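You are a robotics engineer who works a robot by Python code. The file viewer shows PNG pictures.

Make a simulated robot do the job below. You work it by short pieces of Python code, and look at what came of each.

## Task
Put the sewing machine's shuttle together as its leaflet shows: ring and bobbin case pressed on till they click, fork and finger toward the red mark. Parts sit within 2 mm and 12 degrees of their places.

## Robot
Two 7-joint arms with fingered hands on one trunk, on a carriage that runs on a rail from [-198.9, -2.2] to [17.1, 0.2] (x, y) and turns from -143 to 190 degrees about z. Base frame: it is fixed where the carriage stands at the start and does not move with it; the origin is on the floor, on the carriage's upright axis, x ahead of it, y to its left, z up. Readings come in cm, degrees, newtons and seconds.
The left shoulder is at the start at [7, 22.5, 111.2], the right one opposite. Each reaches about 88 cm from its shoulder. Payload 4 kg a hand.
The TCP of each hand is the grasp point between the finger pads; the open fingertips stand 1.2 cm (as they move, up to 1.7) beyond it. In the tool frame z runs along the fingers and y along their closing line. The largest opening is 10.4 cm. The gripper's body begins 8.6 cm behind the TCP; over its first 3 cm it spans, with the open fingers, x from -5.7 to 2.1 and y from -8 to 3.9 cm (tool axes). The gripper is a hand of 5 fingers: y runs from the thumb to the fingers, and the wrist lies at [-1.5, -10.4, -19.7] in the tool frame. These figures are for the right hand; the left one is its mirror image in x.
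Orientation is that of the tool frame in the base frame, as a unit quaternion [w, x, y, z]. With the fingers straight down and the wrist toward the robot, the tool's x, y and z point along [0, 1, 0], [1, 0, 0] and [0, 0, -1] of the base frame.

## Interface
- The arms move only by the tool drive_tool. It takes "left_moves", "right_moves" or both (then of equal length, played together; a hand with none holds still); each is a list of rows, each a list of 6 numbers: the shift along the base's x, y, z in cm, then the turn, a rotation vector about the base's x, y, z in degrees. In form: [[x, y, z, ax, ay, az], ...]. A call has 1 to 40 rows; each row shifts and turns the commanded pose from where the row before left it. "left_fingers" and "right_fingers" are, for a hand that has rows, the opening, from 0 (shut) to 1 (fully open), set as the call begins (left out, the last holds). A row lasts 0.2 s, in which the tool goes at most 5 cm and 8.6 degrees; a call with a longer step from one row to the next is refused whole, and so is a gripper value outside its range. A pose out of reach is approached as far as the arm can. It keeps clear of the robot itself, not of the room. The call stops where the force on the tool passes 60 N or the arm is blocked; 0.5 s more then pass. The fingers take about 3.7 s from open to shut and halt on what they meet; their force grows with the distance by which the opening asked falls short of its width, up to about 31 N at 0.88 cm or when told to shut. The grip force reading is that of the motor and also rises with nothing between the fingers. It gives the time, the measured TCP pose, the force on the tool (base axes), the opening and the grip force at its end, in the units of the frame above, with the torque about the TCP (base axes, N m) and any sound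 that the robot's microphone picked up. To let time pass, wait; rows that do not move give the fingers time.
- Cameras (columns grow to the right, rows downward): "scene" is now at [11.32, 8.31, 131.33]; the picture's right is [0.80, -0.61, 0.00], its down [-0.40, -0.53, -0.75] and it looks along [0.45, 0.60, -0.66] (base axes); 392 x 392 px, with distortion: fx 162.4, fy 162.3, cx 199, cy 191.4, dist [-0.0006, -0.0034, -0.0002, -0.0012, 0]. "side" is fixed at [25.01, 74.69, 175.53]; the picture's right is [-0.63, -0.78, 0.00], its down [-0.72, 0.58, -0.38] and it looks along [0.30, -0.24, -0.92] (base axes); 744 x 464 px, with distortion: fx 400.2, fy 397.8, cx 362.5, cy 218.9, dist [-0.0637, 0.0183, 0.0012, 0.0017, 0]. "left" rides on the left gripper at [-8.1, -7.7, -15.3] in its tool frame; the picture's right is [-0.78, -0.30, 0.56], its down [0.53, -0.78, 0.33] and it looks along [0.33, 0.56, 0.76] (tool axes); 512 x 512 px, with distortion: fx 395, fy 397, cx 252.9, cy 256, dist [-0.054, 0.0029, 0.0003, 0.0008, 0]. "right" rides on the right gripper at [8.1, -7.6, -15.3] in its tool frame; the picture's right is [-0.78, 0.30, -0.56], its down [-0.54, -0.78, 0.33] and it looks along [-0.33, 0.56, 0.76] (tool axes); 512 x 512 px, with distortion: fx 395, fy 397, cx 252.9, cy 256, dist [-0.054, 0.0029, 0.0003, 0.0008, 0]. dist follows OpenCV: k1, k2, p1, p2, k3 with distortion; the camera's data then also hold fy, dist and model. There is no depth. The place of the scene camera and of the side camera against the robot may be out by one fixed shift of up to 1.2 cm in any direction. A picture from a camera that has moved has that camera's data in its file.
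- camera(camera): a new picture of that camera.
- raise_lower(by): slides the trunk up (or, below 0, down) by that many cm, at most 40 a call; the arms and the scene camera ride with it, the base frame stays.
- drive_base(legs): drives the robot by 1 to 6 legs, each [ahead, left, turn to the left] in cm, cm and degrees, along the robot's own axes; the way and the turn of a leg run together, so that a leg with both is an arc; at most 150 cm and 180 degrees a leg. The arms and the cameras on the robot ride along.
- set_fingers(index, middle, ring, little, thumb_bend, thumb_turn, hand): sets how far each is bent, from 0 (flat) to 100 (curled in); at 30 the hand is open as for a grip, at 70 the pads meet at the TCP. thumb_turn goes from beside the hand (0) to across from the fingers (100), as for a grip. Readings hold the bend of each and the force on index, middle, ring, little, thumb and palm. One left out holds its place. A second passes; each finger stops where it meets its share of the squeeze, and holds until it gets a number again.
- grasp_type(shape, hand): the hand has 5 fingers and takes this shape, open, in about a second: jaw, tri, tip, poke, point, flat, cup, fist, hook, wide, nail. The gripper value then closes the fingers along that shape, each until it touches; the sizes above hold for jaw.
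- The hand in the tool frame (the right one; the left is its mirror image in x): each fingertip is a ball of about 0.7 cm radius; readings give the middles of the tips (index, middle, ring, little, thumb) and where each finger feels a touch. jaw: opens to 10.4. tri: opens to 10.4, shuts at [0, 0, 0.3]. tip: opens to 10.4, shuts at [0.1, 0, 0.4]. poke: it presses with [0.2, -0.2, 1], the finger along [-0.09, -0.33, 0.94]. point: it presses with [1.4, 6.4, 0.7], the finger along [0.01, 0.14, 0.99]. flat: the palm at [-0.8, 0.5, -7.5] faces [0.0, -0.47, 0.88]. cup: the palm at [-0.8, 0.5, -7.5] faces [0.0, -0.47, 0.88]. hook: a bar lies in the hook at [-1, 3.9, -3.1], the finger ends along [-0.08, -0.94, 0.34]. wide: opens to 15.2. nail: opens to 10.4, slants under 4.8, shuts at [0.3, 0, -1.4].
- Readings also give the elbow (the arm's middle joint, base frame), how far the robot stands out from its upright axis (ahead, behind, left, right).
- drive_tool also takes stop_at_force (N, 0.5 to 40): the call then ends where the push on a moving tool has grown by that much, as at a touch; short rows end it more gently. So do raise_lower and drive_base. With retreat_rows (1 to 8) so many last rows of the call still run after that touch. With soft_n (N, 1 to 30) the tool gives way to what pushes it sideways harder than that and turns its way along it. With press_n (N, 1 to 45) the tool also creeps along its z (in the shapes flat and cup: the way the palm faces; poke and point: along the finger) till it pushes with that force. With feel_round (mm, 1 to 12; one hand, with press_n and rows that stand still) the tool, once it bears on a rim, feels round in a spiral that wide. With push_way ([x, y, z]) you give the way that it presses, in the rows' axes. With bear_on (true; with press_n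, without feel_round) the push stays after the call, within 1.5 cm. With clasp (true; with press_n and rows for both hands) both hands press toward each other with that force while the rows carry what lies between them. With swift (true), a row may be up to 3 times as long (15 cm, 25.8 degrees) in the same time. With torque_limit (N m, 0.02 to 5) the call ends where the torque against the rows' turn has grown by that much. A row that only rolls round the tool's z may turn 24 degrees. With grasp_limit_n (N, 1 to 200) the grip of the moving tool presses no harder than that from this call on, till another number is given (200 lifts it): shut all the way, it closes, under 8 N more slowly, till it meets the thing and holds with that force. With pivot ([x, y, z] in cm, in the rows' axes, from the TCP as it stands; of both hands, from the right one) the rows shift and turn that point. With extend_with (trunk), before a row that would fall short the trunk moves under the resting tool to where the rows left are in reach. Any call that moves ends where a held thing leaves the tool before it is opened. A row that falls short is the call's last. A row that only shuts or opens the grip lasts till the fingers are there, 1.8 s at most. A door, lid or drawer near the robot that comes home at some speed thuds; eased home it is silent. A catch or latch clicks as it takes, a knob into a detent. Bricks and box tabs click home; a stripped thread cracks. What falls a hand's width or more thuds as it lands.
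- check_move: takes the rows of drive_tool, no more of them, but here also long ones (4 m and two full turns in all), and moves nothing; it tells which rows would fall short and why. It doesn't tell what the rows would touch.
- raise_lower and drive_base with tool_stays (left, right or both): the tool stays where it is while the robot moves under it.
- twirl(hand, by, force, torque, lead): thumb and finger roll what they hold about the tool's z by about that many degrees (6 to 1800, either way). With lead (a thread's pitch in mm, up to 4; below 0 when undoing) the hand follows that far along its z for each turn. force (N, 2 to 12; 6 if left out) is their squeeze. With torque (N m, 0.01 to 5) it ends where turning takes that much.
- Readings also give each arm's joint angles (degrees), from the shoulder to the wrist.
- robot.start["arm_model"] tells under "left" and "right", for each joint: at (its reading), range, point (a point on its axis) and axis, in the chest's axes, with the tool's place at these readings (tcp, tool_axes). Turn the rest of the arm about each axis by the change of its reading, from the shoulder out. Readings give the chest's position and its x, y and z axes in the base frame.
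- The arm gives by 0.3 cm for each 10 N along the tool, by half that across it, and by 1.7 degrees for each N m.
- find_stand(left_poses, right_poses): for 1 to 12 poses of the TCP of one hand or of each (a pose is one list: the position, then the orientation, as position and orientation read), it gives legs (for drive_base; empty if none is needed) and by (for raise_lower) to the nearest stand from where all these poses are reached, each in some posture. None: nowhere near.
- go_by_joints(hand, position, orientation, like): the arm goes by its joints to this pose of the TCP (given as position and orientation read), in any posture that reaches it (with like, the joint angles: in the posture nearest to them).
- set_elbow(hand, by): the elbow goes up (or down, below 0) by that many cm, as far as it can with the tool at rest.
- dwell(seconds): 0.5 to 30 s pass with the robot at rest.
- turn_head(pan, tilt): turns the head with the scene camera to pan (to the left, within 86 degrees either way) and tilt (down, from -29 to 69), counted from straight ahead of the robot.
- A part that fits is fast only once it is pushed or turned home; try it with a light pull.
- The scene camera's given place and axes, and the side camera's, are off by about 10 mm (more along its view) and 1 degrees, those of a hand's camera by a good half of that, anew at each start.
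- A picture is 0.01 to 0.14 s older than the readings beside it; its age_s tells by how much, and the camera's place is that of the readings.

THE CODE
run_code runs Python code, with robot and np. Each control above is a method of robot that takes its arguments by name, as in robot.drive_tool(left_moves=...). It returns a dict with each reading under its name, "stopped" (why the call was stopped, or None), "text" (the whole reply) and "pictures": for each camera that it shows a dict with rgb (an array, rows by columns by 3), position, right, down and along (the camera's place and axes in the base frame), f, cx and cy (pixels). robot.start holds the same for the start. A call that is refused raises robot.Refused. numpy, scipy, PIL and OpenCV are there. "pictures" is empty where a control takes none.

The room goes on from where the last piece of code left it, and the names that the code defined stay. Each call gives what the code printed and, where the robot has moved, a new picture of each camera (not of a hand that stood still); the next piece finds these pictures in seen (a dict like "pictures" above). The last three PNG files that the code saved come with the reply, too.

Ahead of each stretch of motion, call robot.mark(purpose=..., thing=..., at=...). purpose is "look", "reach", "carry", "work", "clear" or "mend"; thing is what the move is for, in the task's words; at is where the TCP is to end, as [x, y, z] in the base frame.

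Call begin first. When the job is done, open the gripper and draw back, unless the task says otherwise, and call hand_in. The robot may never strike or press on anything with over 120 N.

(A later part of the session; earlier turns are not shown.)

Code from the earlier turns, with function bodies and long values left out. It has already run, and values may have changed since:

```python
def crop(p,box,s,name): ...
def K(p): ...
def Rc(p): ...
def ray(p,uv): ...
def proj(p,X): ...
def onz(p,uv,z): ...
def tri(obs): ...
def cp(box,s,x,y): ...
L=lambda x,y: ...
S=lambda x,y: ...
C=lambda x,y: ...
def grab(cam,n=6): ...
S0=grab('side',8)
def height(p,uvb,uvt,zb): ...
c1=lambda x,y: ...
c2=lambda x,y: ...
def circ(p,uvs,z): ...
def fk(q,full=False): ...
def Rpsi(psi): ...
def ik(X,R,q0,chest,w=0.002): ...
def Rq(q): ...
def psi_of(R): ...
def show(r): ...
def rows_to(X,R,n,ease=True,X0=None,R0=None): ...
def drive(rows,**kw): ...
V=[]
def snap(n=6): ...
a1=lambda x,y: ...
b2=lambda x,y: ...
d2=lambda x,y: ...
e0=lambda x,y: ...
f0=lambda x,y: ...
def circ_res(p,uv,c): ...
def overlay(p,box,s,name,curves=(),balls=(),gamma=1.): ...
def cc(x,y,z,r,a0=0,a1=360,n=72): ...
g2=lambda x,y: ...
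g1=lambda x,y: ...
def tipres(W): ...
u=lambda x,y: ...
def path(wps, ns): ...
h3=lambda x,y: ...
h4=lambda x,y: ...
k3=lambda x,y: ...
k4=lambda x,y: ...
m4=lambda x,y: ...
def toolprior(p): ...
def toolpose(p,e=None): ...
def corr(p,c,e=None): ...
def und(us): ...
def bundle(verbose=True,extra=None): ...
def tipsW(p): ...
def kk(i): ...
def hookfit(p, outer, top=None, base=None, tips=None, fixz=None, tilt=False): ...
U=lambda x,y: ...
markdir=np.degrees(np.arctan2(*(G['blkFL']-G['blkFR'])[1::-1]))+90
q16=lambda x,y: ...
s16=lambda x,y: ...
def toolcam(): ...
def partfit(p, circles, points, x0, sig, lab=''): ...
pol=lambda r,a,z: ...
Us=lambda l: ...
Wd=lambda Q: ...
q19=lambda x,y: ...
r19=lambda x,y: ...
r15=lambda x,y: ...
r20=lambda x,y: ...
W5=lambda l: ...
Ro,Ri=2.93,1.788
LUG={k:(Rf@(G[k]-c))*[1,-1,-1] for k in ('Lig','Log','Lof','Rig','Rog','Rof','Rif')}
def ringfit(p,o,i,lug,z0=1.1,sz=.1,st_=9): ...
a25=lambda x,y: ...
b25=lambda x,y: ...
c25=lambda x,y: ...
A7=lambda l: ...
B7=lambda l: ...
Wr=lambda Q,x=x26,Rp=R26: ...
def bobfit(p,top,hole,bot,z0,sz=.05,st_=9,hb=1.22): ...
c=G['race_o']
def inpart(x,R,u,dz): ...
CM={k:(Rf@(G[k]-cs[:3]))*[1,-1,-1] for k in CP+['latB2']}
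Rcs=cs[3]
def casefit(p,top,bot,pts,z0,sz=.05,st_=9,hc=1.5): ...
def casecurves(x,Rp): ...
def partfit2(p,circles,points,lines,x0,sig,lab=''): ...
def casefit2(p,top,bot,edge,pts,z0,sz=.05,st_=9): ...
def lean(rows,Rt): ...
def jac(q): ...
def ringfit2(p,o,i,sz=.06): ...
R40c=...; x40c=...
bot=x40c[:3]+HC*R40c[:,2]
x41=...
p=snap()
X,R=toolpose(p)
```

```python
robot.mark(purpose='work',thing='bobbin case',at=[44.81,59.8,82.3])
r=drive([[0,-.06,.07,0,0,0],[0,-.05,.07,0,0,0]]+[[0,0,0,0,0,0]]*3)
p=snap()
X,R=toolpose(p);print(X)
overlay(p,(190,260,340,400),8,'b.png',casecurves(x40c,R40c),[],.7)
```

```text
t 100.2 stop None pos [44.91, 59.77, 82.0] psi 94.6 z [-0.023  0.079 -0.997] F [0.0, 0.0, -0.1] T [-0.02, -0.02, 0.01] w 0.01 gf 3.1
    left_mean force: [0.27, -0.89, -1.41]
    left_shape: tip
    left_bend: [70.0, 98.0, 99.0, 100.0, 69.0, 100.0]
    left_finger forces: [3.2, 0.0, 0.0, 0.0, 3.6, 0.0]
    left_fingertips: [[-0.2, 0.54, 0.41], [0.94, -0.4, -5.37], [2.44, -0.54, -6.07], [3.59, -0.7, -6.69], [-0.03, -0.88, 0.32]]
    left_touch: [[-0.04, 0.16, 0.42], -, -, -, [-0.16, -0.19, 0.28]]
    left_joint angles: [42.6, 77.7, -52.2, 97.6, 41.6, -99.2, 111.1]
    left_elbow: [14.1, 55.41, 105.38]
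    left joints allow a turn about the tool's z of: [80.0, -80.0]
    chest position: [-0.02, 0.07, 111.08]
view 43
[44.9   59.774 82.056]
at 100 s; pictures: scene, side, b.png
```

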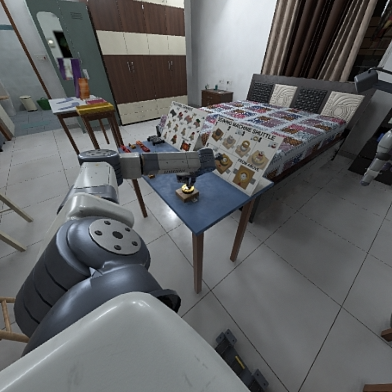

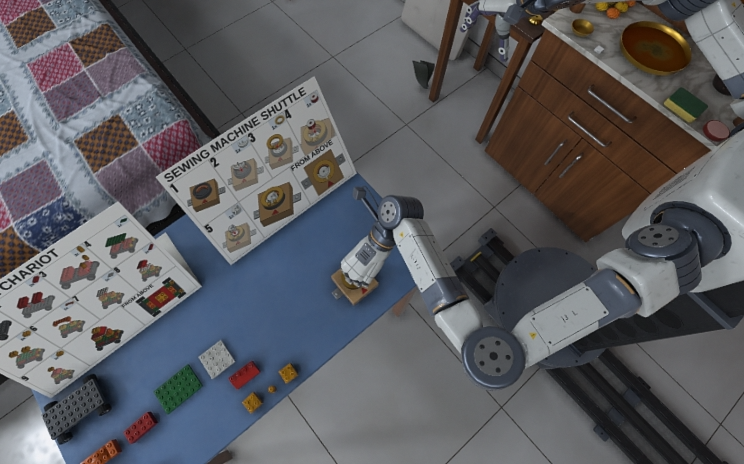

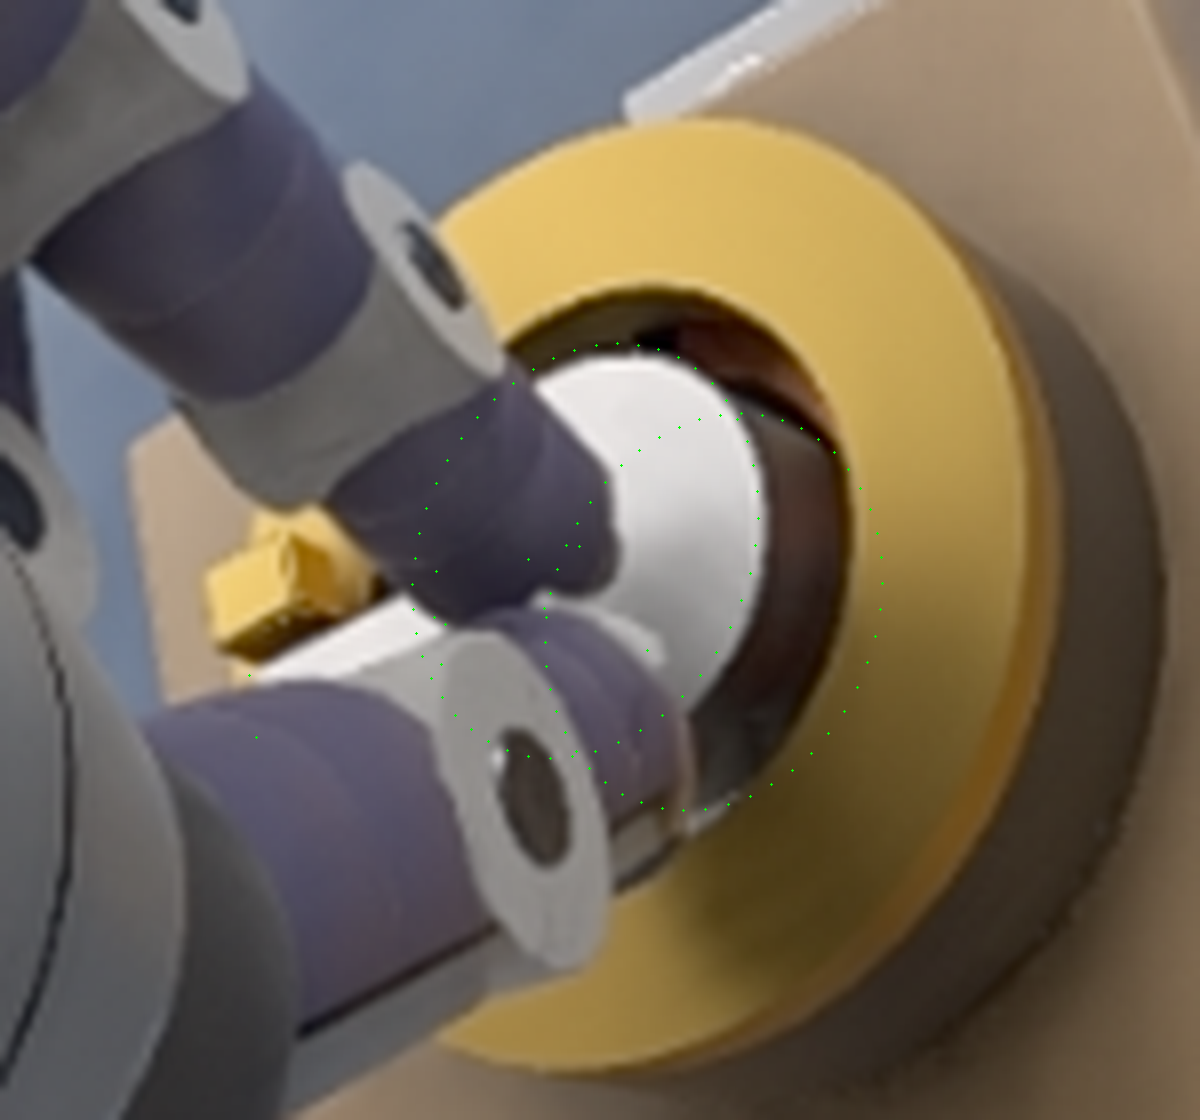

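```python
robot.mark(purpose='clear',thing='bobbin case',at=[43,55,96])
r=drive([[0,0,0,0,0,0]]*2+[[0,0,.03,0,0,0],[0,0,.1,0,0,0],[0,0,.3,0,0,0],[0,0,.8,-.5,0,-1],[0,0,1.2,-1,0,-2],[0,0,1.2,-1,0,-2],[0,0,.7,-.5,0,-1]],left_fingers=0.7)
p=snap()
X,R=toolpose(p);print(X)
overlay(p,(215,280,375,420),8,'a.png',[],[],.75)
```

```text
t 103.6 stop None pos [44.79, 59.67, 86.44] psi 88.7 z [-0.02   0.028 -0.999] F [-1.0, 0.1, 0.0] T [-0.03, 0.05, 0.0] w 7.49 gf 0.0
    left_shape: tip
    left_bend: [42.0, 93.0, 95.0, 96.0, 41.0, 100.0]
    left_finger forces: [0.0, 0.0, 0.0, 0.0, 0.1, 0.0]
    left_fingertips: [[-0.05, 4.33, 0.38], [0.85, -0.44, -4.72], [2.45, -0.72, -5.62], [3.69, -0.85, -6.22], [0.0, -4.53, 0.24]]
    left_joint angles: [44.7, 82.3, -49.1, 100.7, 46.8, -97.9, 103.2]
    left_elbow: [12.37, 55.91, 107.65]
    left joints allow a turn about the tool's z of: [240.0, -90.0]
    chest position: [-0.03, 0.06, 111.08]
view 44
[44.727 59.702 86.407]
at 104 s; pictures: scene, left, side, a.png
```

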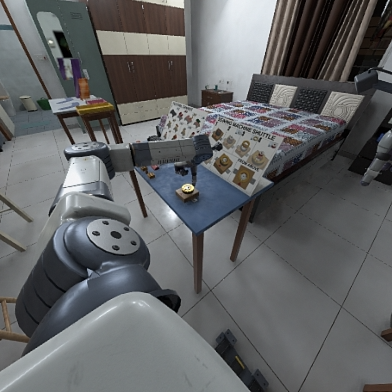

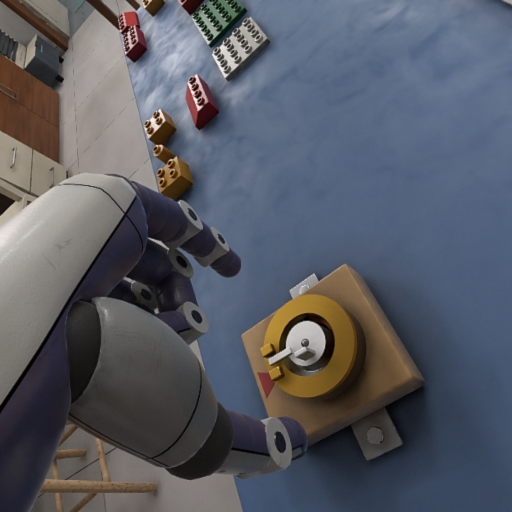

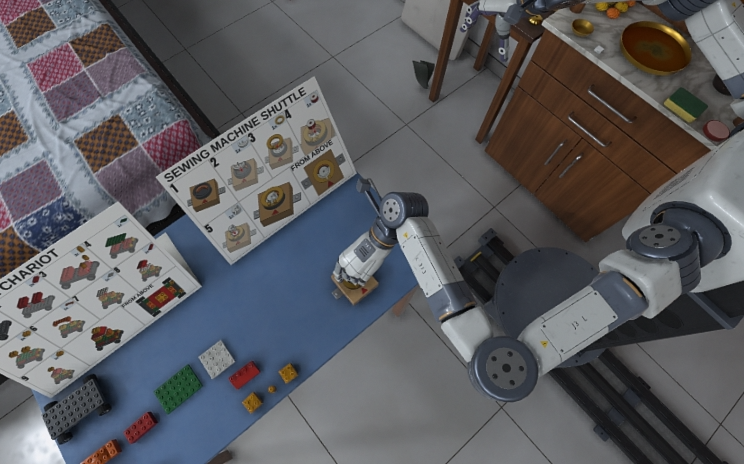

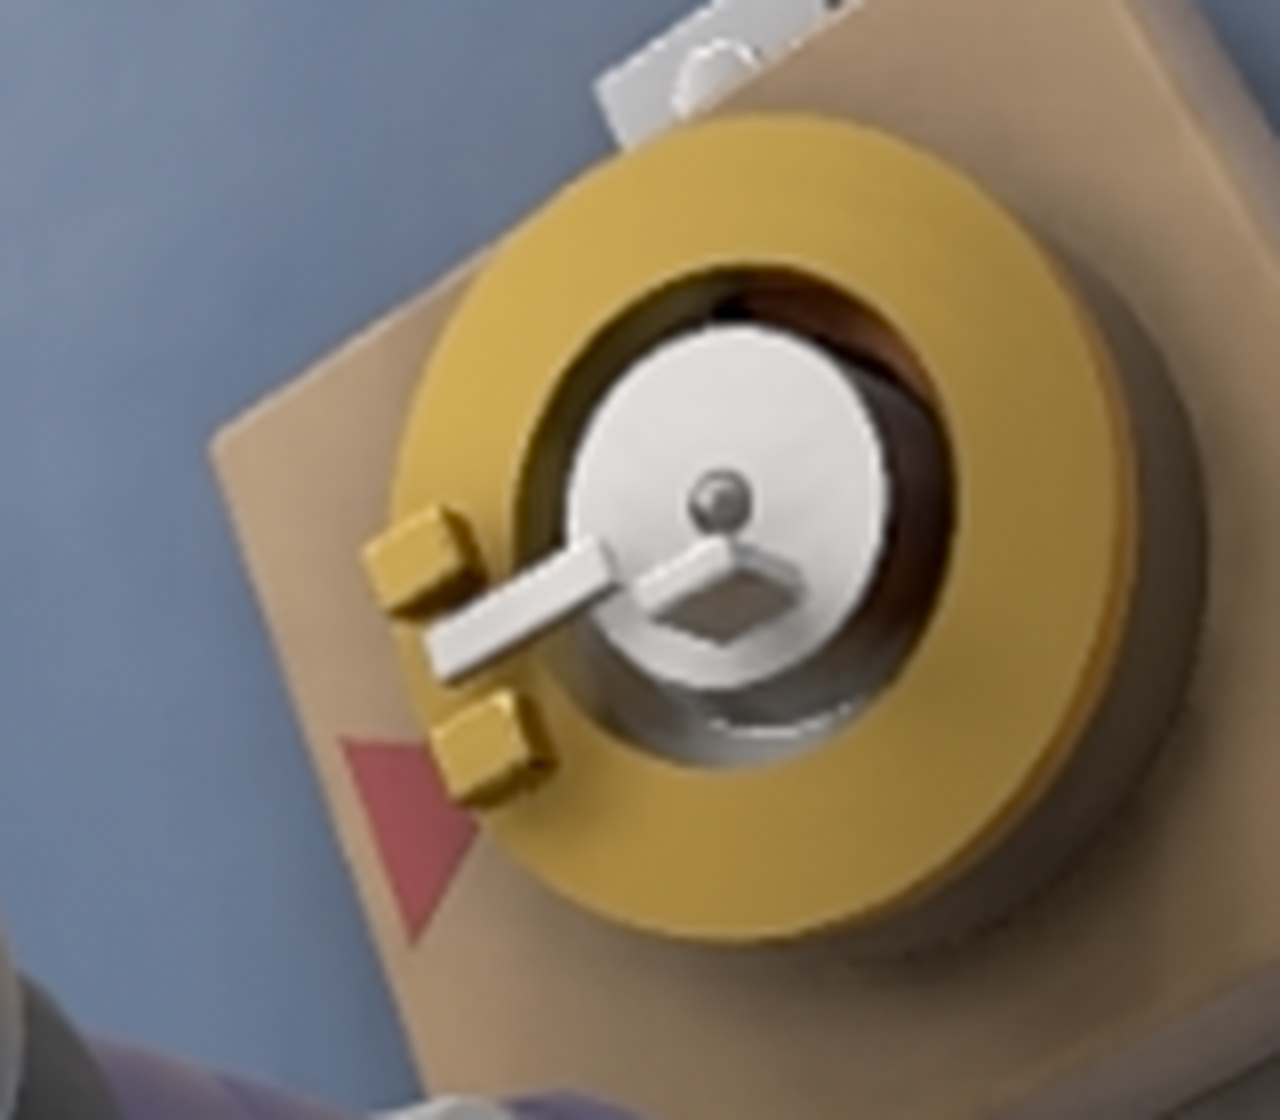

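```python
Z=lambda l:[cp((215,280),8,*a) for a in l]
p=V[44];X,R=toolpose(p);g=R.T@(np.array([c[0],c[1],80.68])-X)
xr,Rr=partfit2(p,[(Ro,0,Z([(780,112),(950,165),(1070,300),(1120,490),(1075,690),(950,855),(740,943),(570,893),(405,440),(480,268),(620,155)])),(Ri,0,Z([(755,260),(885,312),(958,490),(900,680),(730,771),(600,725),(518,480),(610,318)]))],[(LUG[k],u) for k,u in zip(('Log','Lof','Rog','Rof'),Z([(452,803)[:0]+(428,735),(455,803),(386,615),(360,552)]))][:0]+[(LUG['Log'],Z([(428,735)])[0]),(LUG['Lof'],Z([(455,803)])[0]),(LUG['Rog'],Z([(386,615)])[0]),(LUG['Rof'],Z([(360,552)])[0])],[],[*g,0,0,0],[9,9,.06,99,9,9],'ring')
xk,Rk=partfit2(p,[(Rcs,0,Z([(740,322),(840,368),(889,490),(850,610),(715,691),(620,655),(568,500),(630,372)]))],[(CM[k],Z([u])[0]) for k,u in {'casehole':(721,501),'fin1':(421,632),'fin2':(441,684),'fin3':(617,580),'fin4':(592,531),'lat1':(645,617),'lat2':(735,566)}.items()],[],[*g,0,0,0][:2]+[g[2]-.1,0,0,0],[9,9,.15,99,9,9],'case')
print('case - ring',R@(xk[:3]-xr[:3]),'fork',np.degrees(np.arctan2(*(R@Rr[:,0])[1::-1]))%360,'finger',np.degrees(np.arctan2(*(R@Rk[:,0])[1::-1]))%360,'mark',markdir)
rows=path([([42,52,98],65)],[8])
print(robot.check_move(left_moves=rows)['text'])
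robot.mark(purpose='clear',thing='shuttle',at=[42,52,98])
r=drive(rows,left_fingers=1.0)
p=snap(3)
S2=grab('side',4)
d=np.abs(S2['avg']/np.median(S2['avg'])-S0['avg']/np.median(S0['avg'])).mean(2)*300
crop(d.clip(0,255).astype(np.uint8),(0,60,470,464),2.2,'c.png')
crop(S2,(310,235,400,325),10,'b.png')
```

```text
ring in tool [-0.173  0.608  5.751 -0.81   0.356  0.282] sd [0.016 0.016 0.042 0.47  0.447 0.49 ] rms 0.95
case in tool [-0.234  0.586  5.546  0.045  1.364  1.318] sd [0.039 0.037 0.094 0.554 0.722 0.708] rms 0.52
case - ring [ 0.065 -0.028  0.204] fork 179.52186991226 finger 178.65146636659713 mark 180.81879694982644
max step 2.585900208910224 4.331459608035952
every row is in reach
left fingertips at the last pose, as now bent (base frame): [[43.8, 55.8, 97.5], [41.0, 52.0, 102.6], [39.5, 52.4, 103.5], [38.3, 52.8, 104.1], [40.1, 47.9, 97.6]]
t 105.5 stop None pos [41.91, 51.86, 97.91] psi 65.2 z [-0.002  0.002 -1.   ] F [0.4, -0.4, -0.2] T [0.04, 0.01, -0.02] w 9.21 gf 0.0
    left_shape: tip
    left_bend: [31.0, 93.0, 95.0, 96.0, 34.0, 97.0]
    left_finger forces: [0.0, 0.0, 0.1, 0.0, 0.0, 0.0]
    left_fingertips: [[0.02, 5.81, 0.17], [0.85, -0.44, -4.72], [2.45, -0.72, -5.62], [3.69, -0.85, -6.22], [0.04, -6.07, 0.22]]
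    left_joint angles: [51.2, 92.9, -40.3, 120.3, 59.6, -99.3, 87.9]
    left_elbow: [7.68, 56.34, 112.62]
    left joints allow a turn about the tool's z of: [170.0, -10.0]
    chest position: [-0.04, 0.06, 111.08]
view 45
at 106 s; pictures: scene, left, side, c.png, b.png
```

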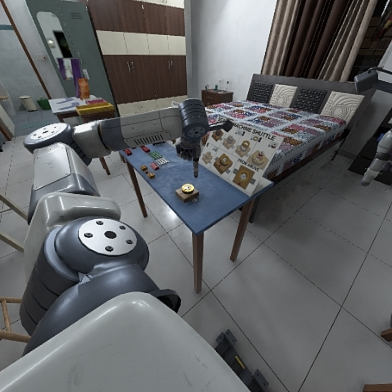

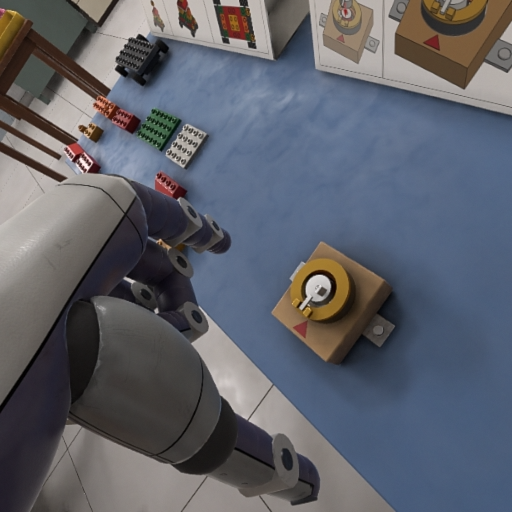

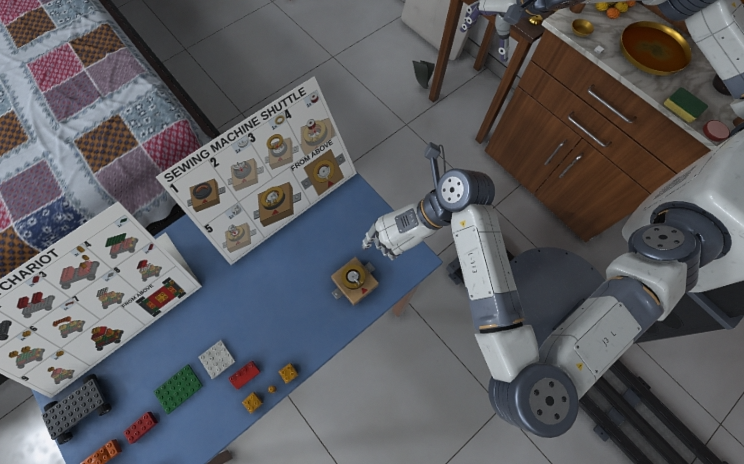

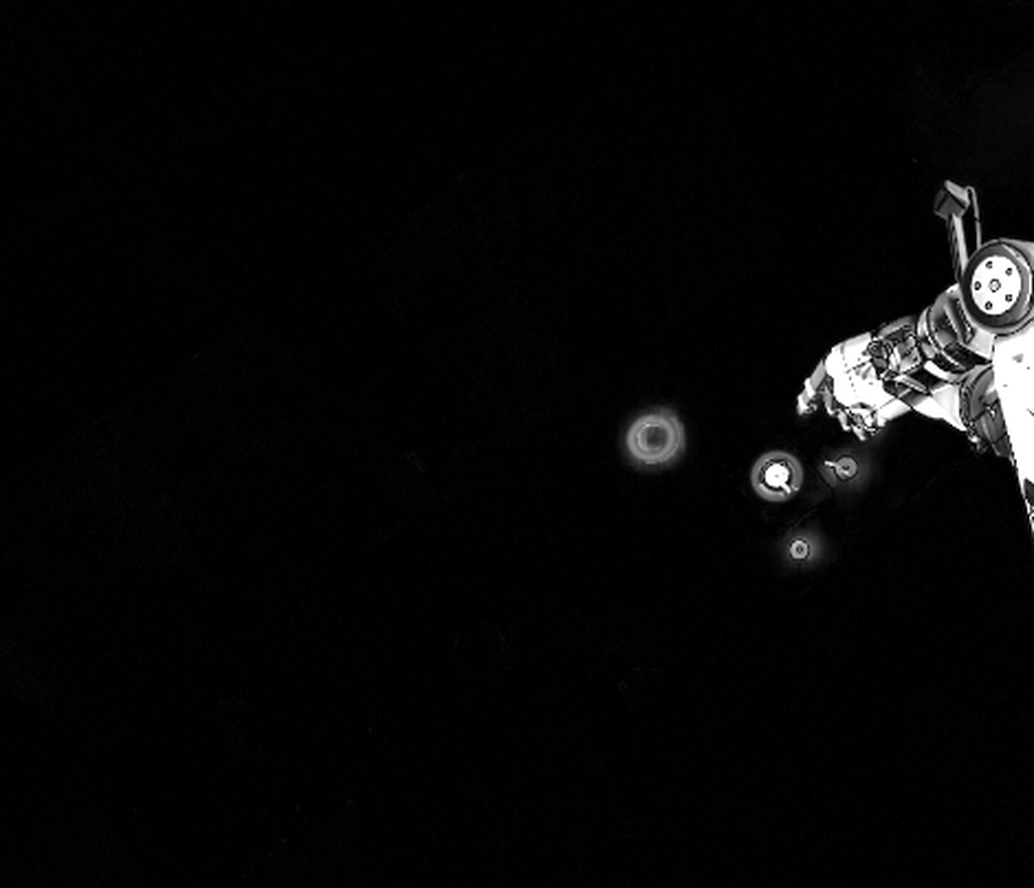

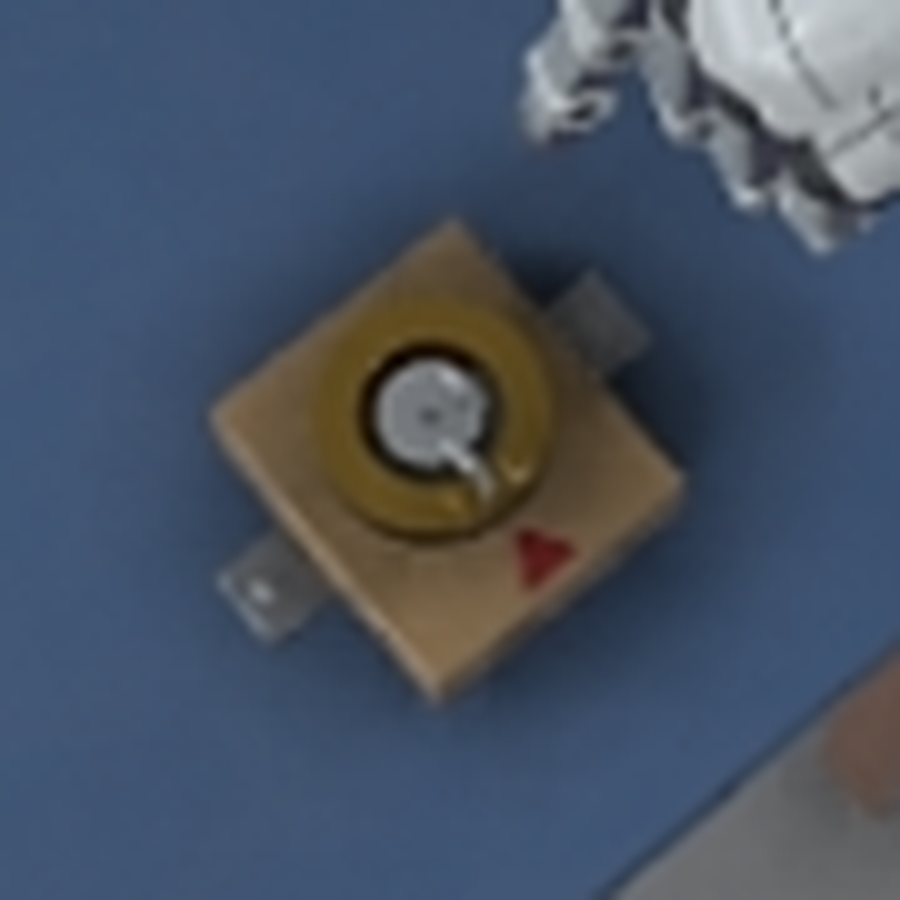

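Request:
hand_in()

```text
Handed in.
```

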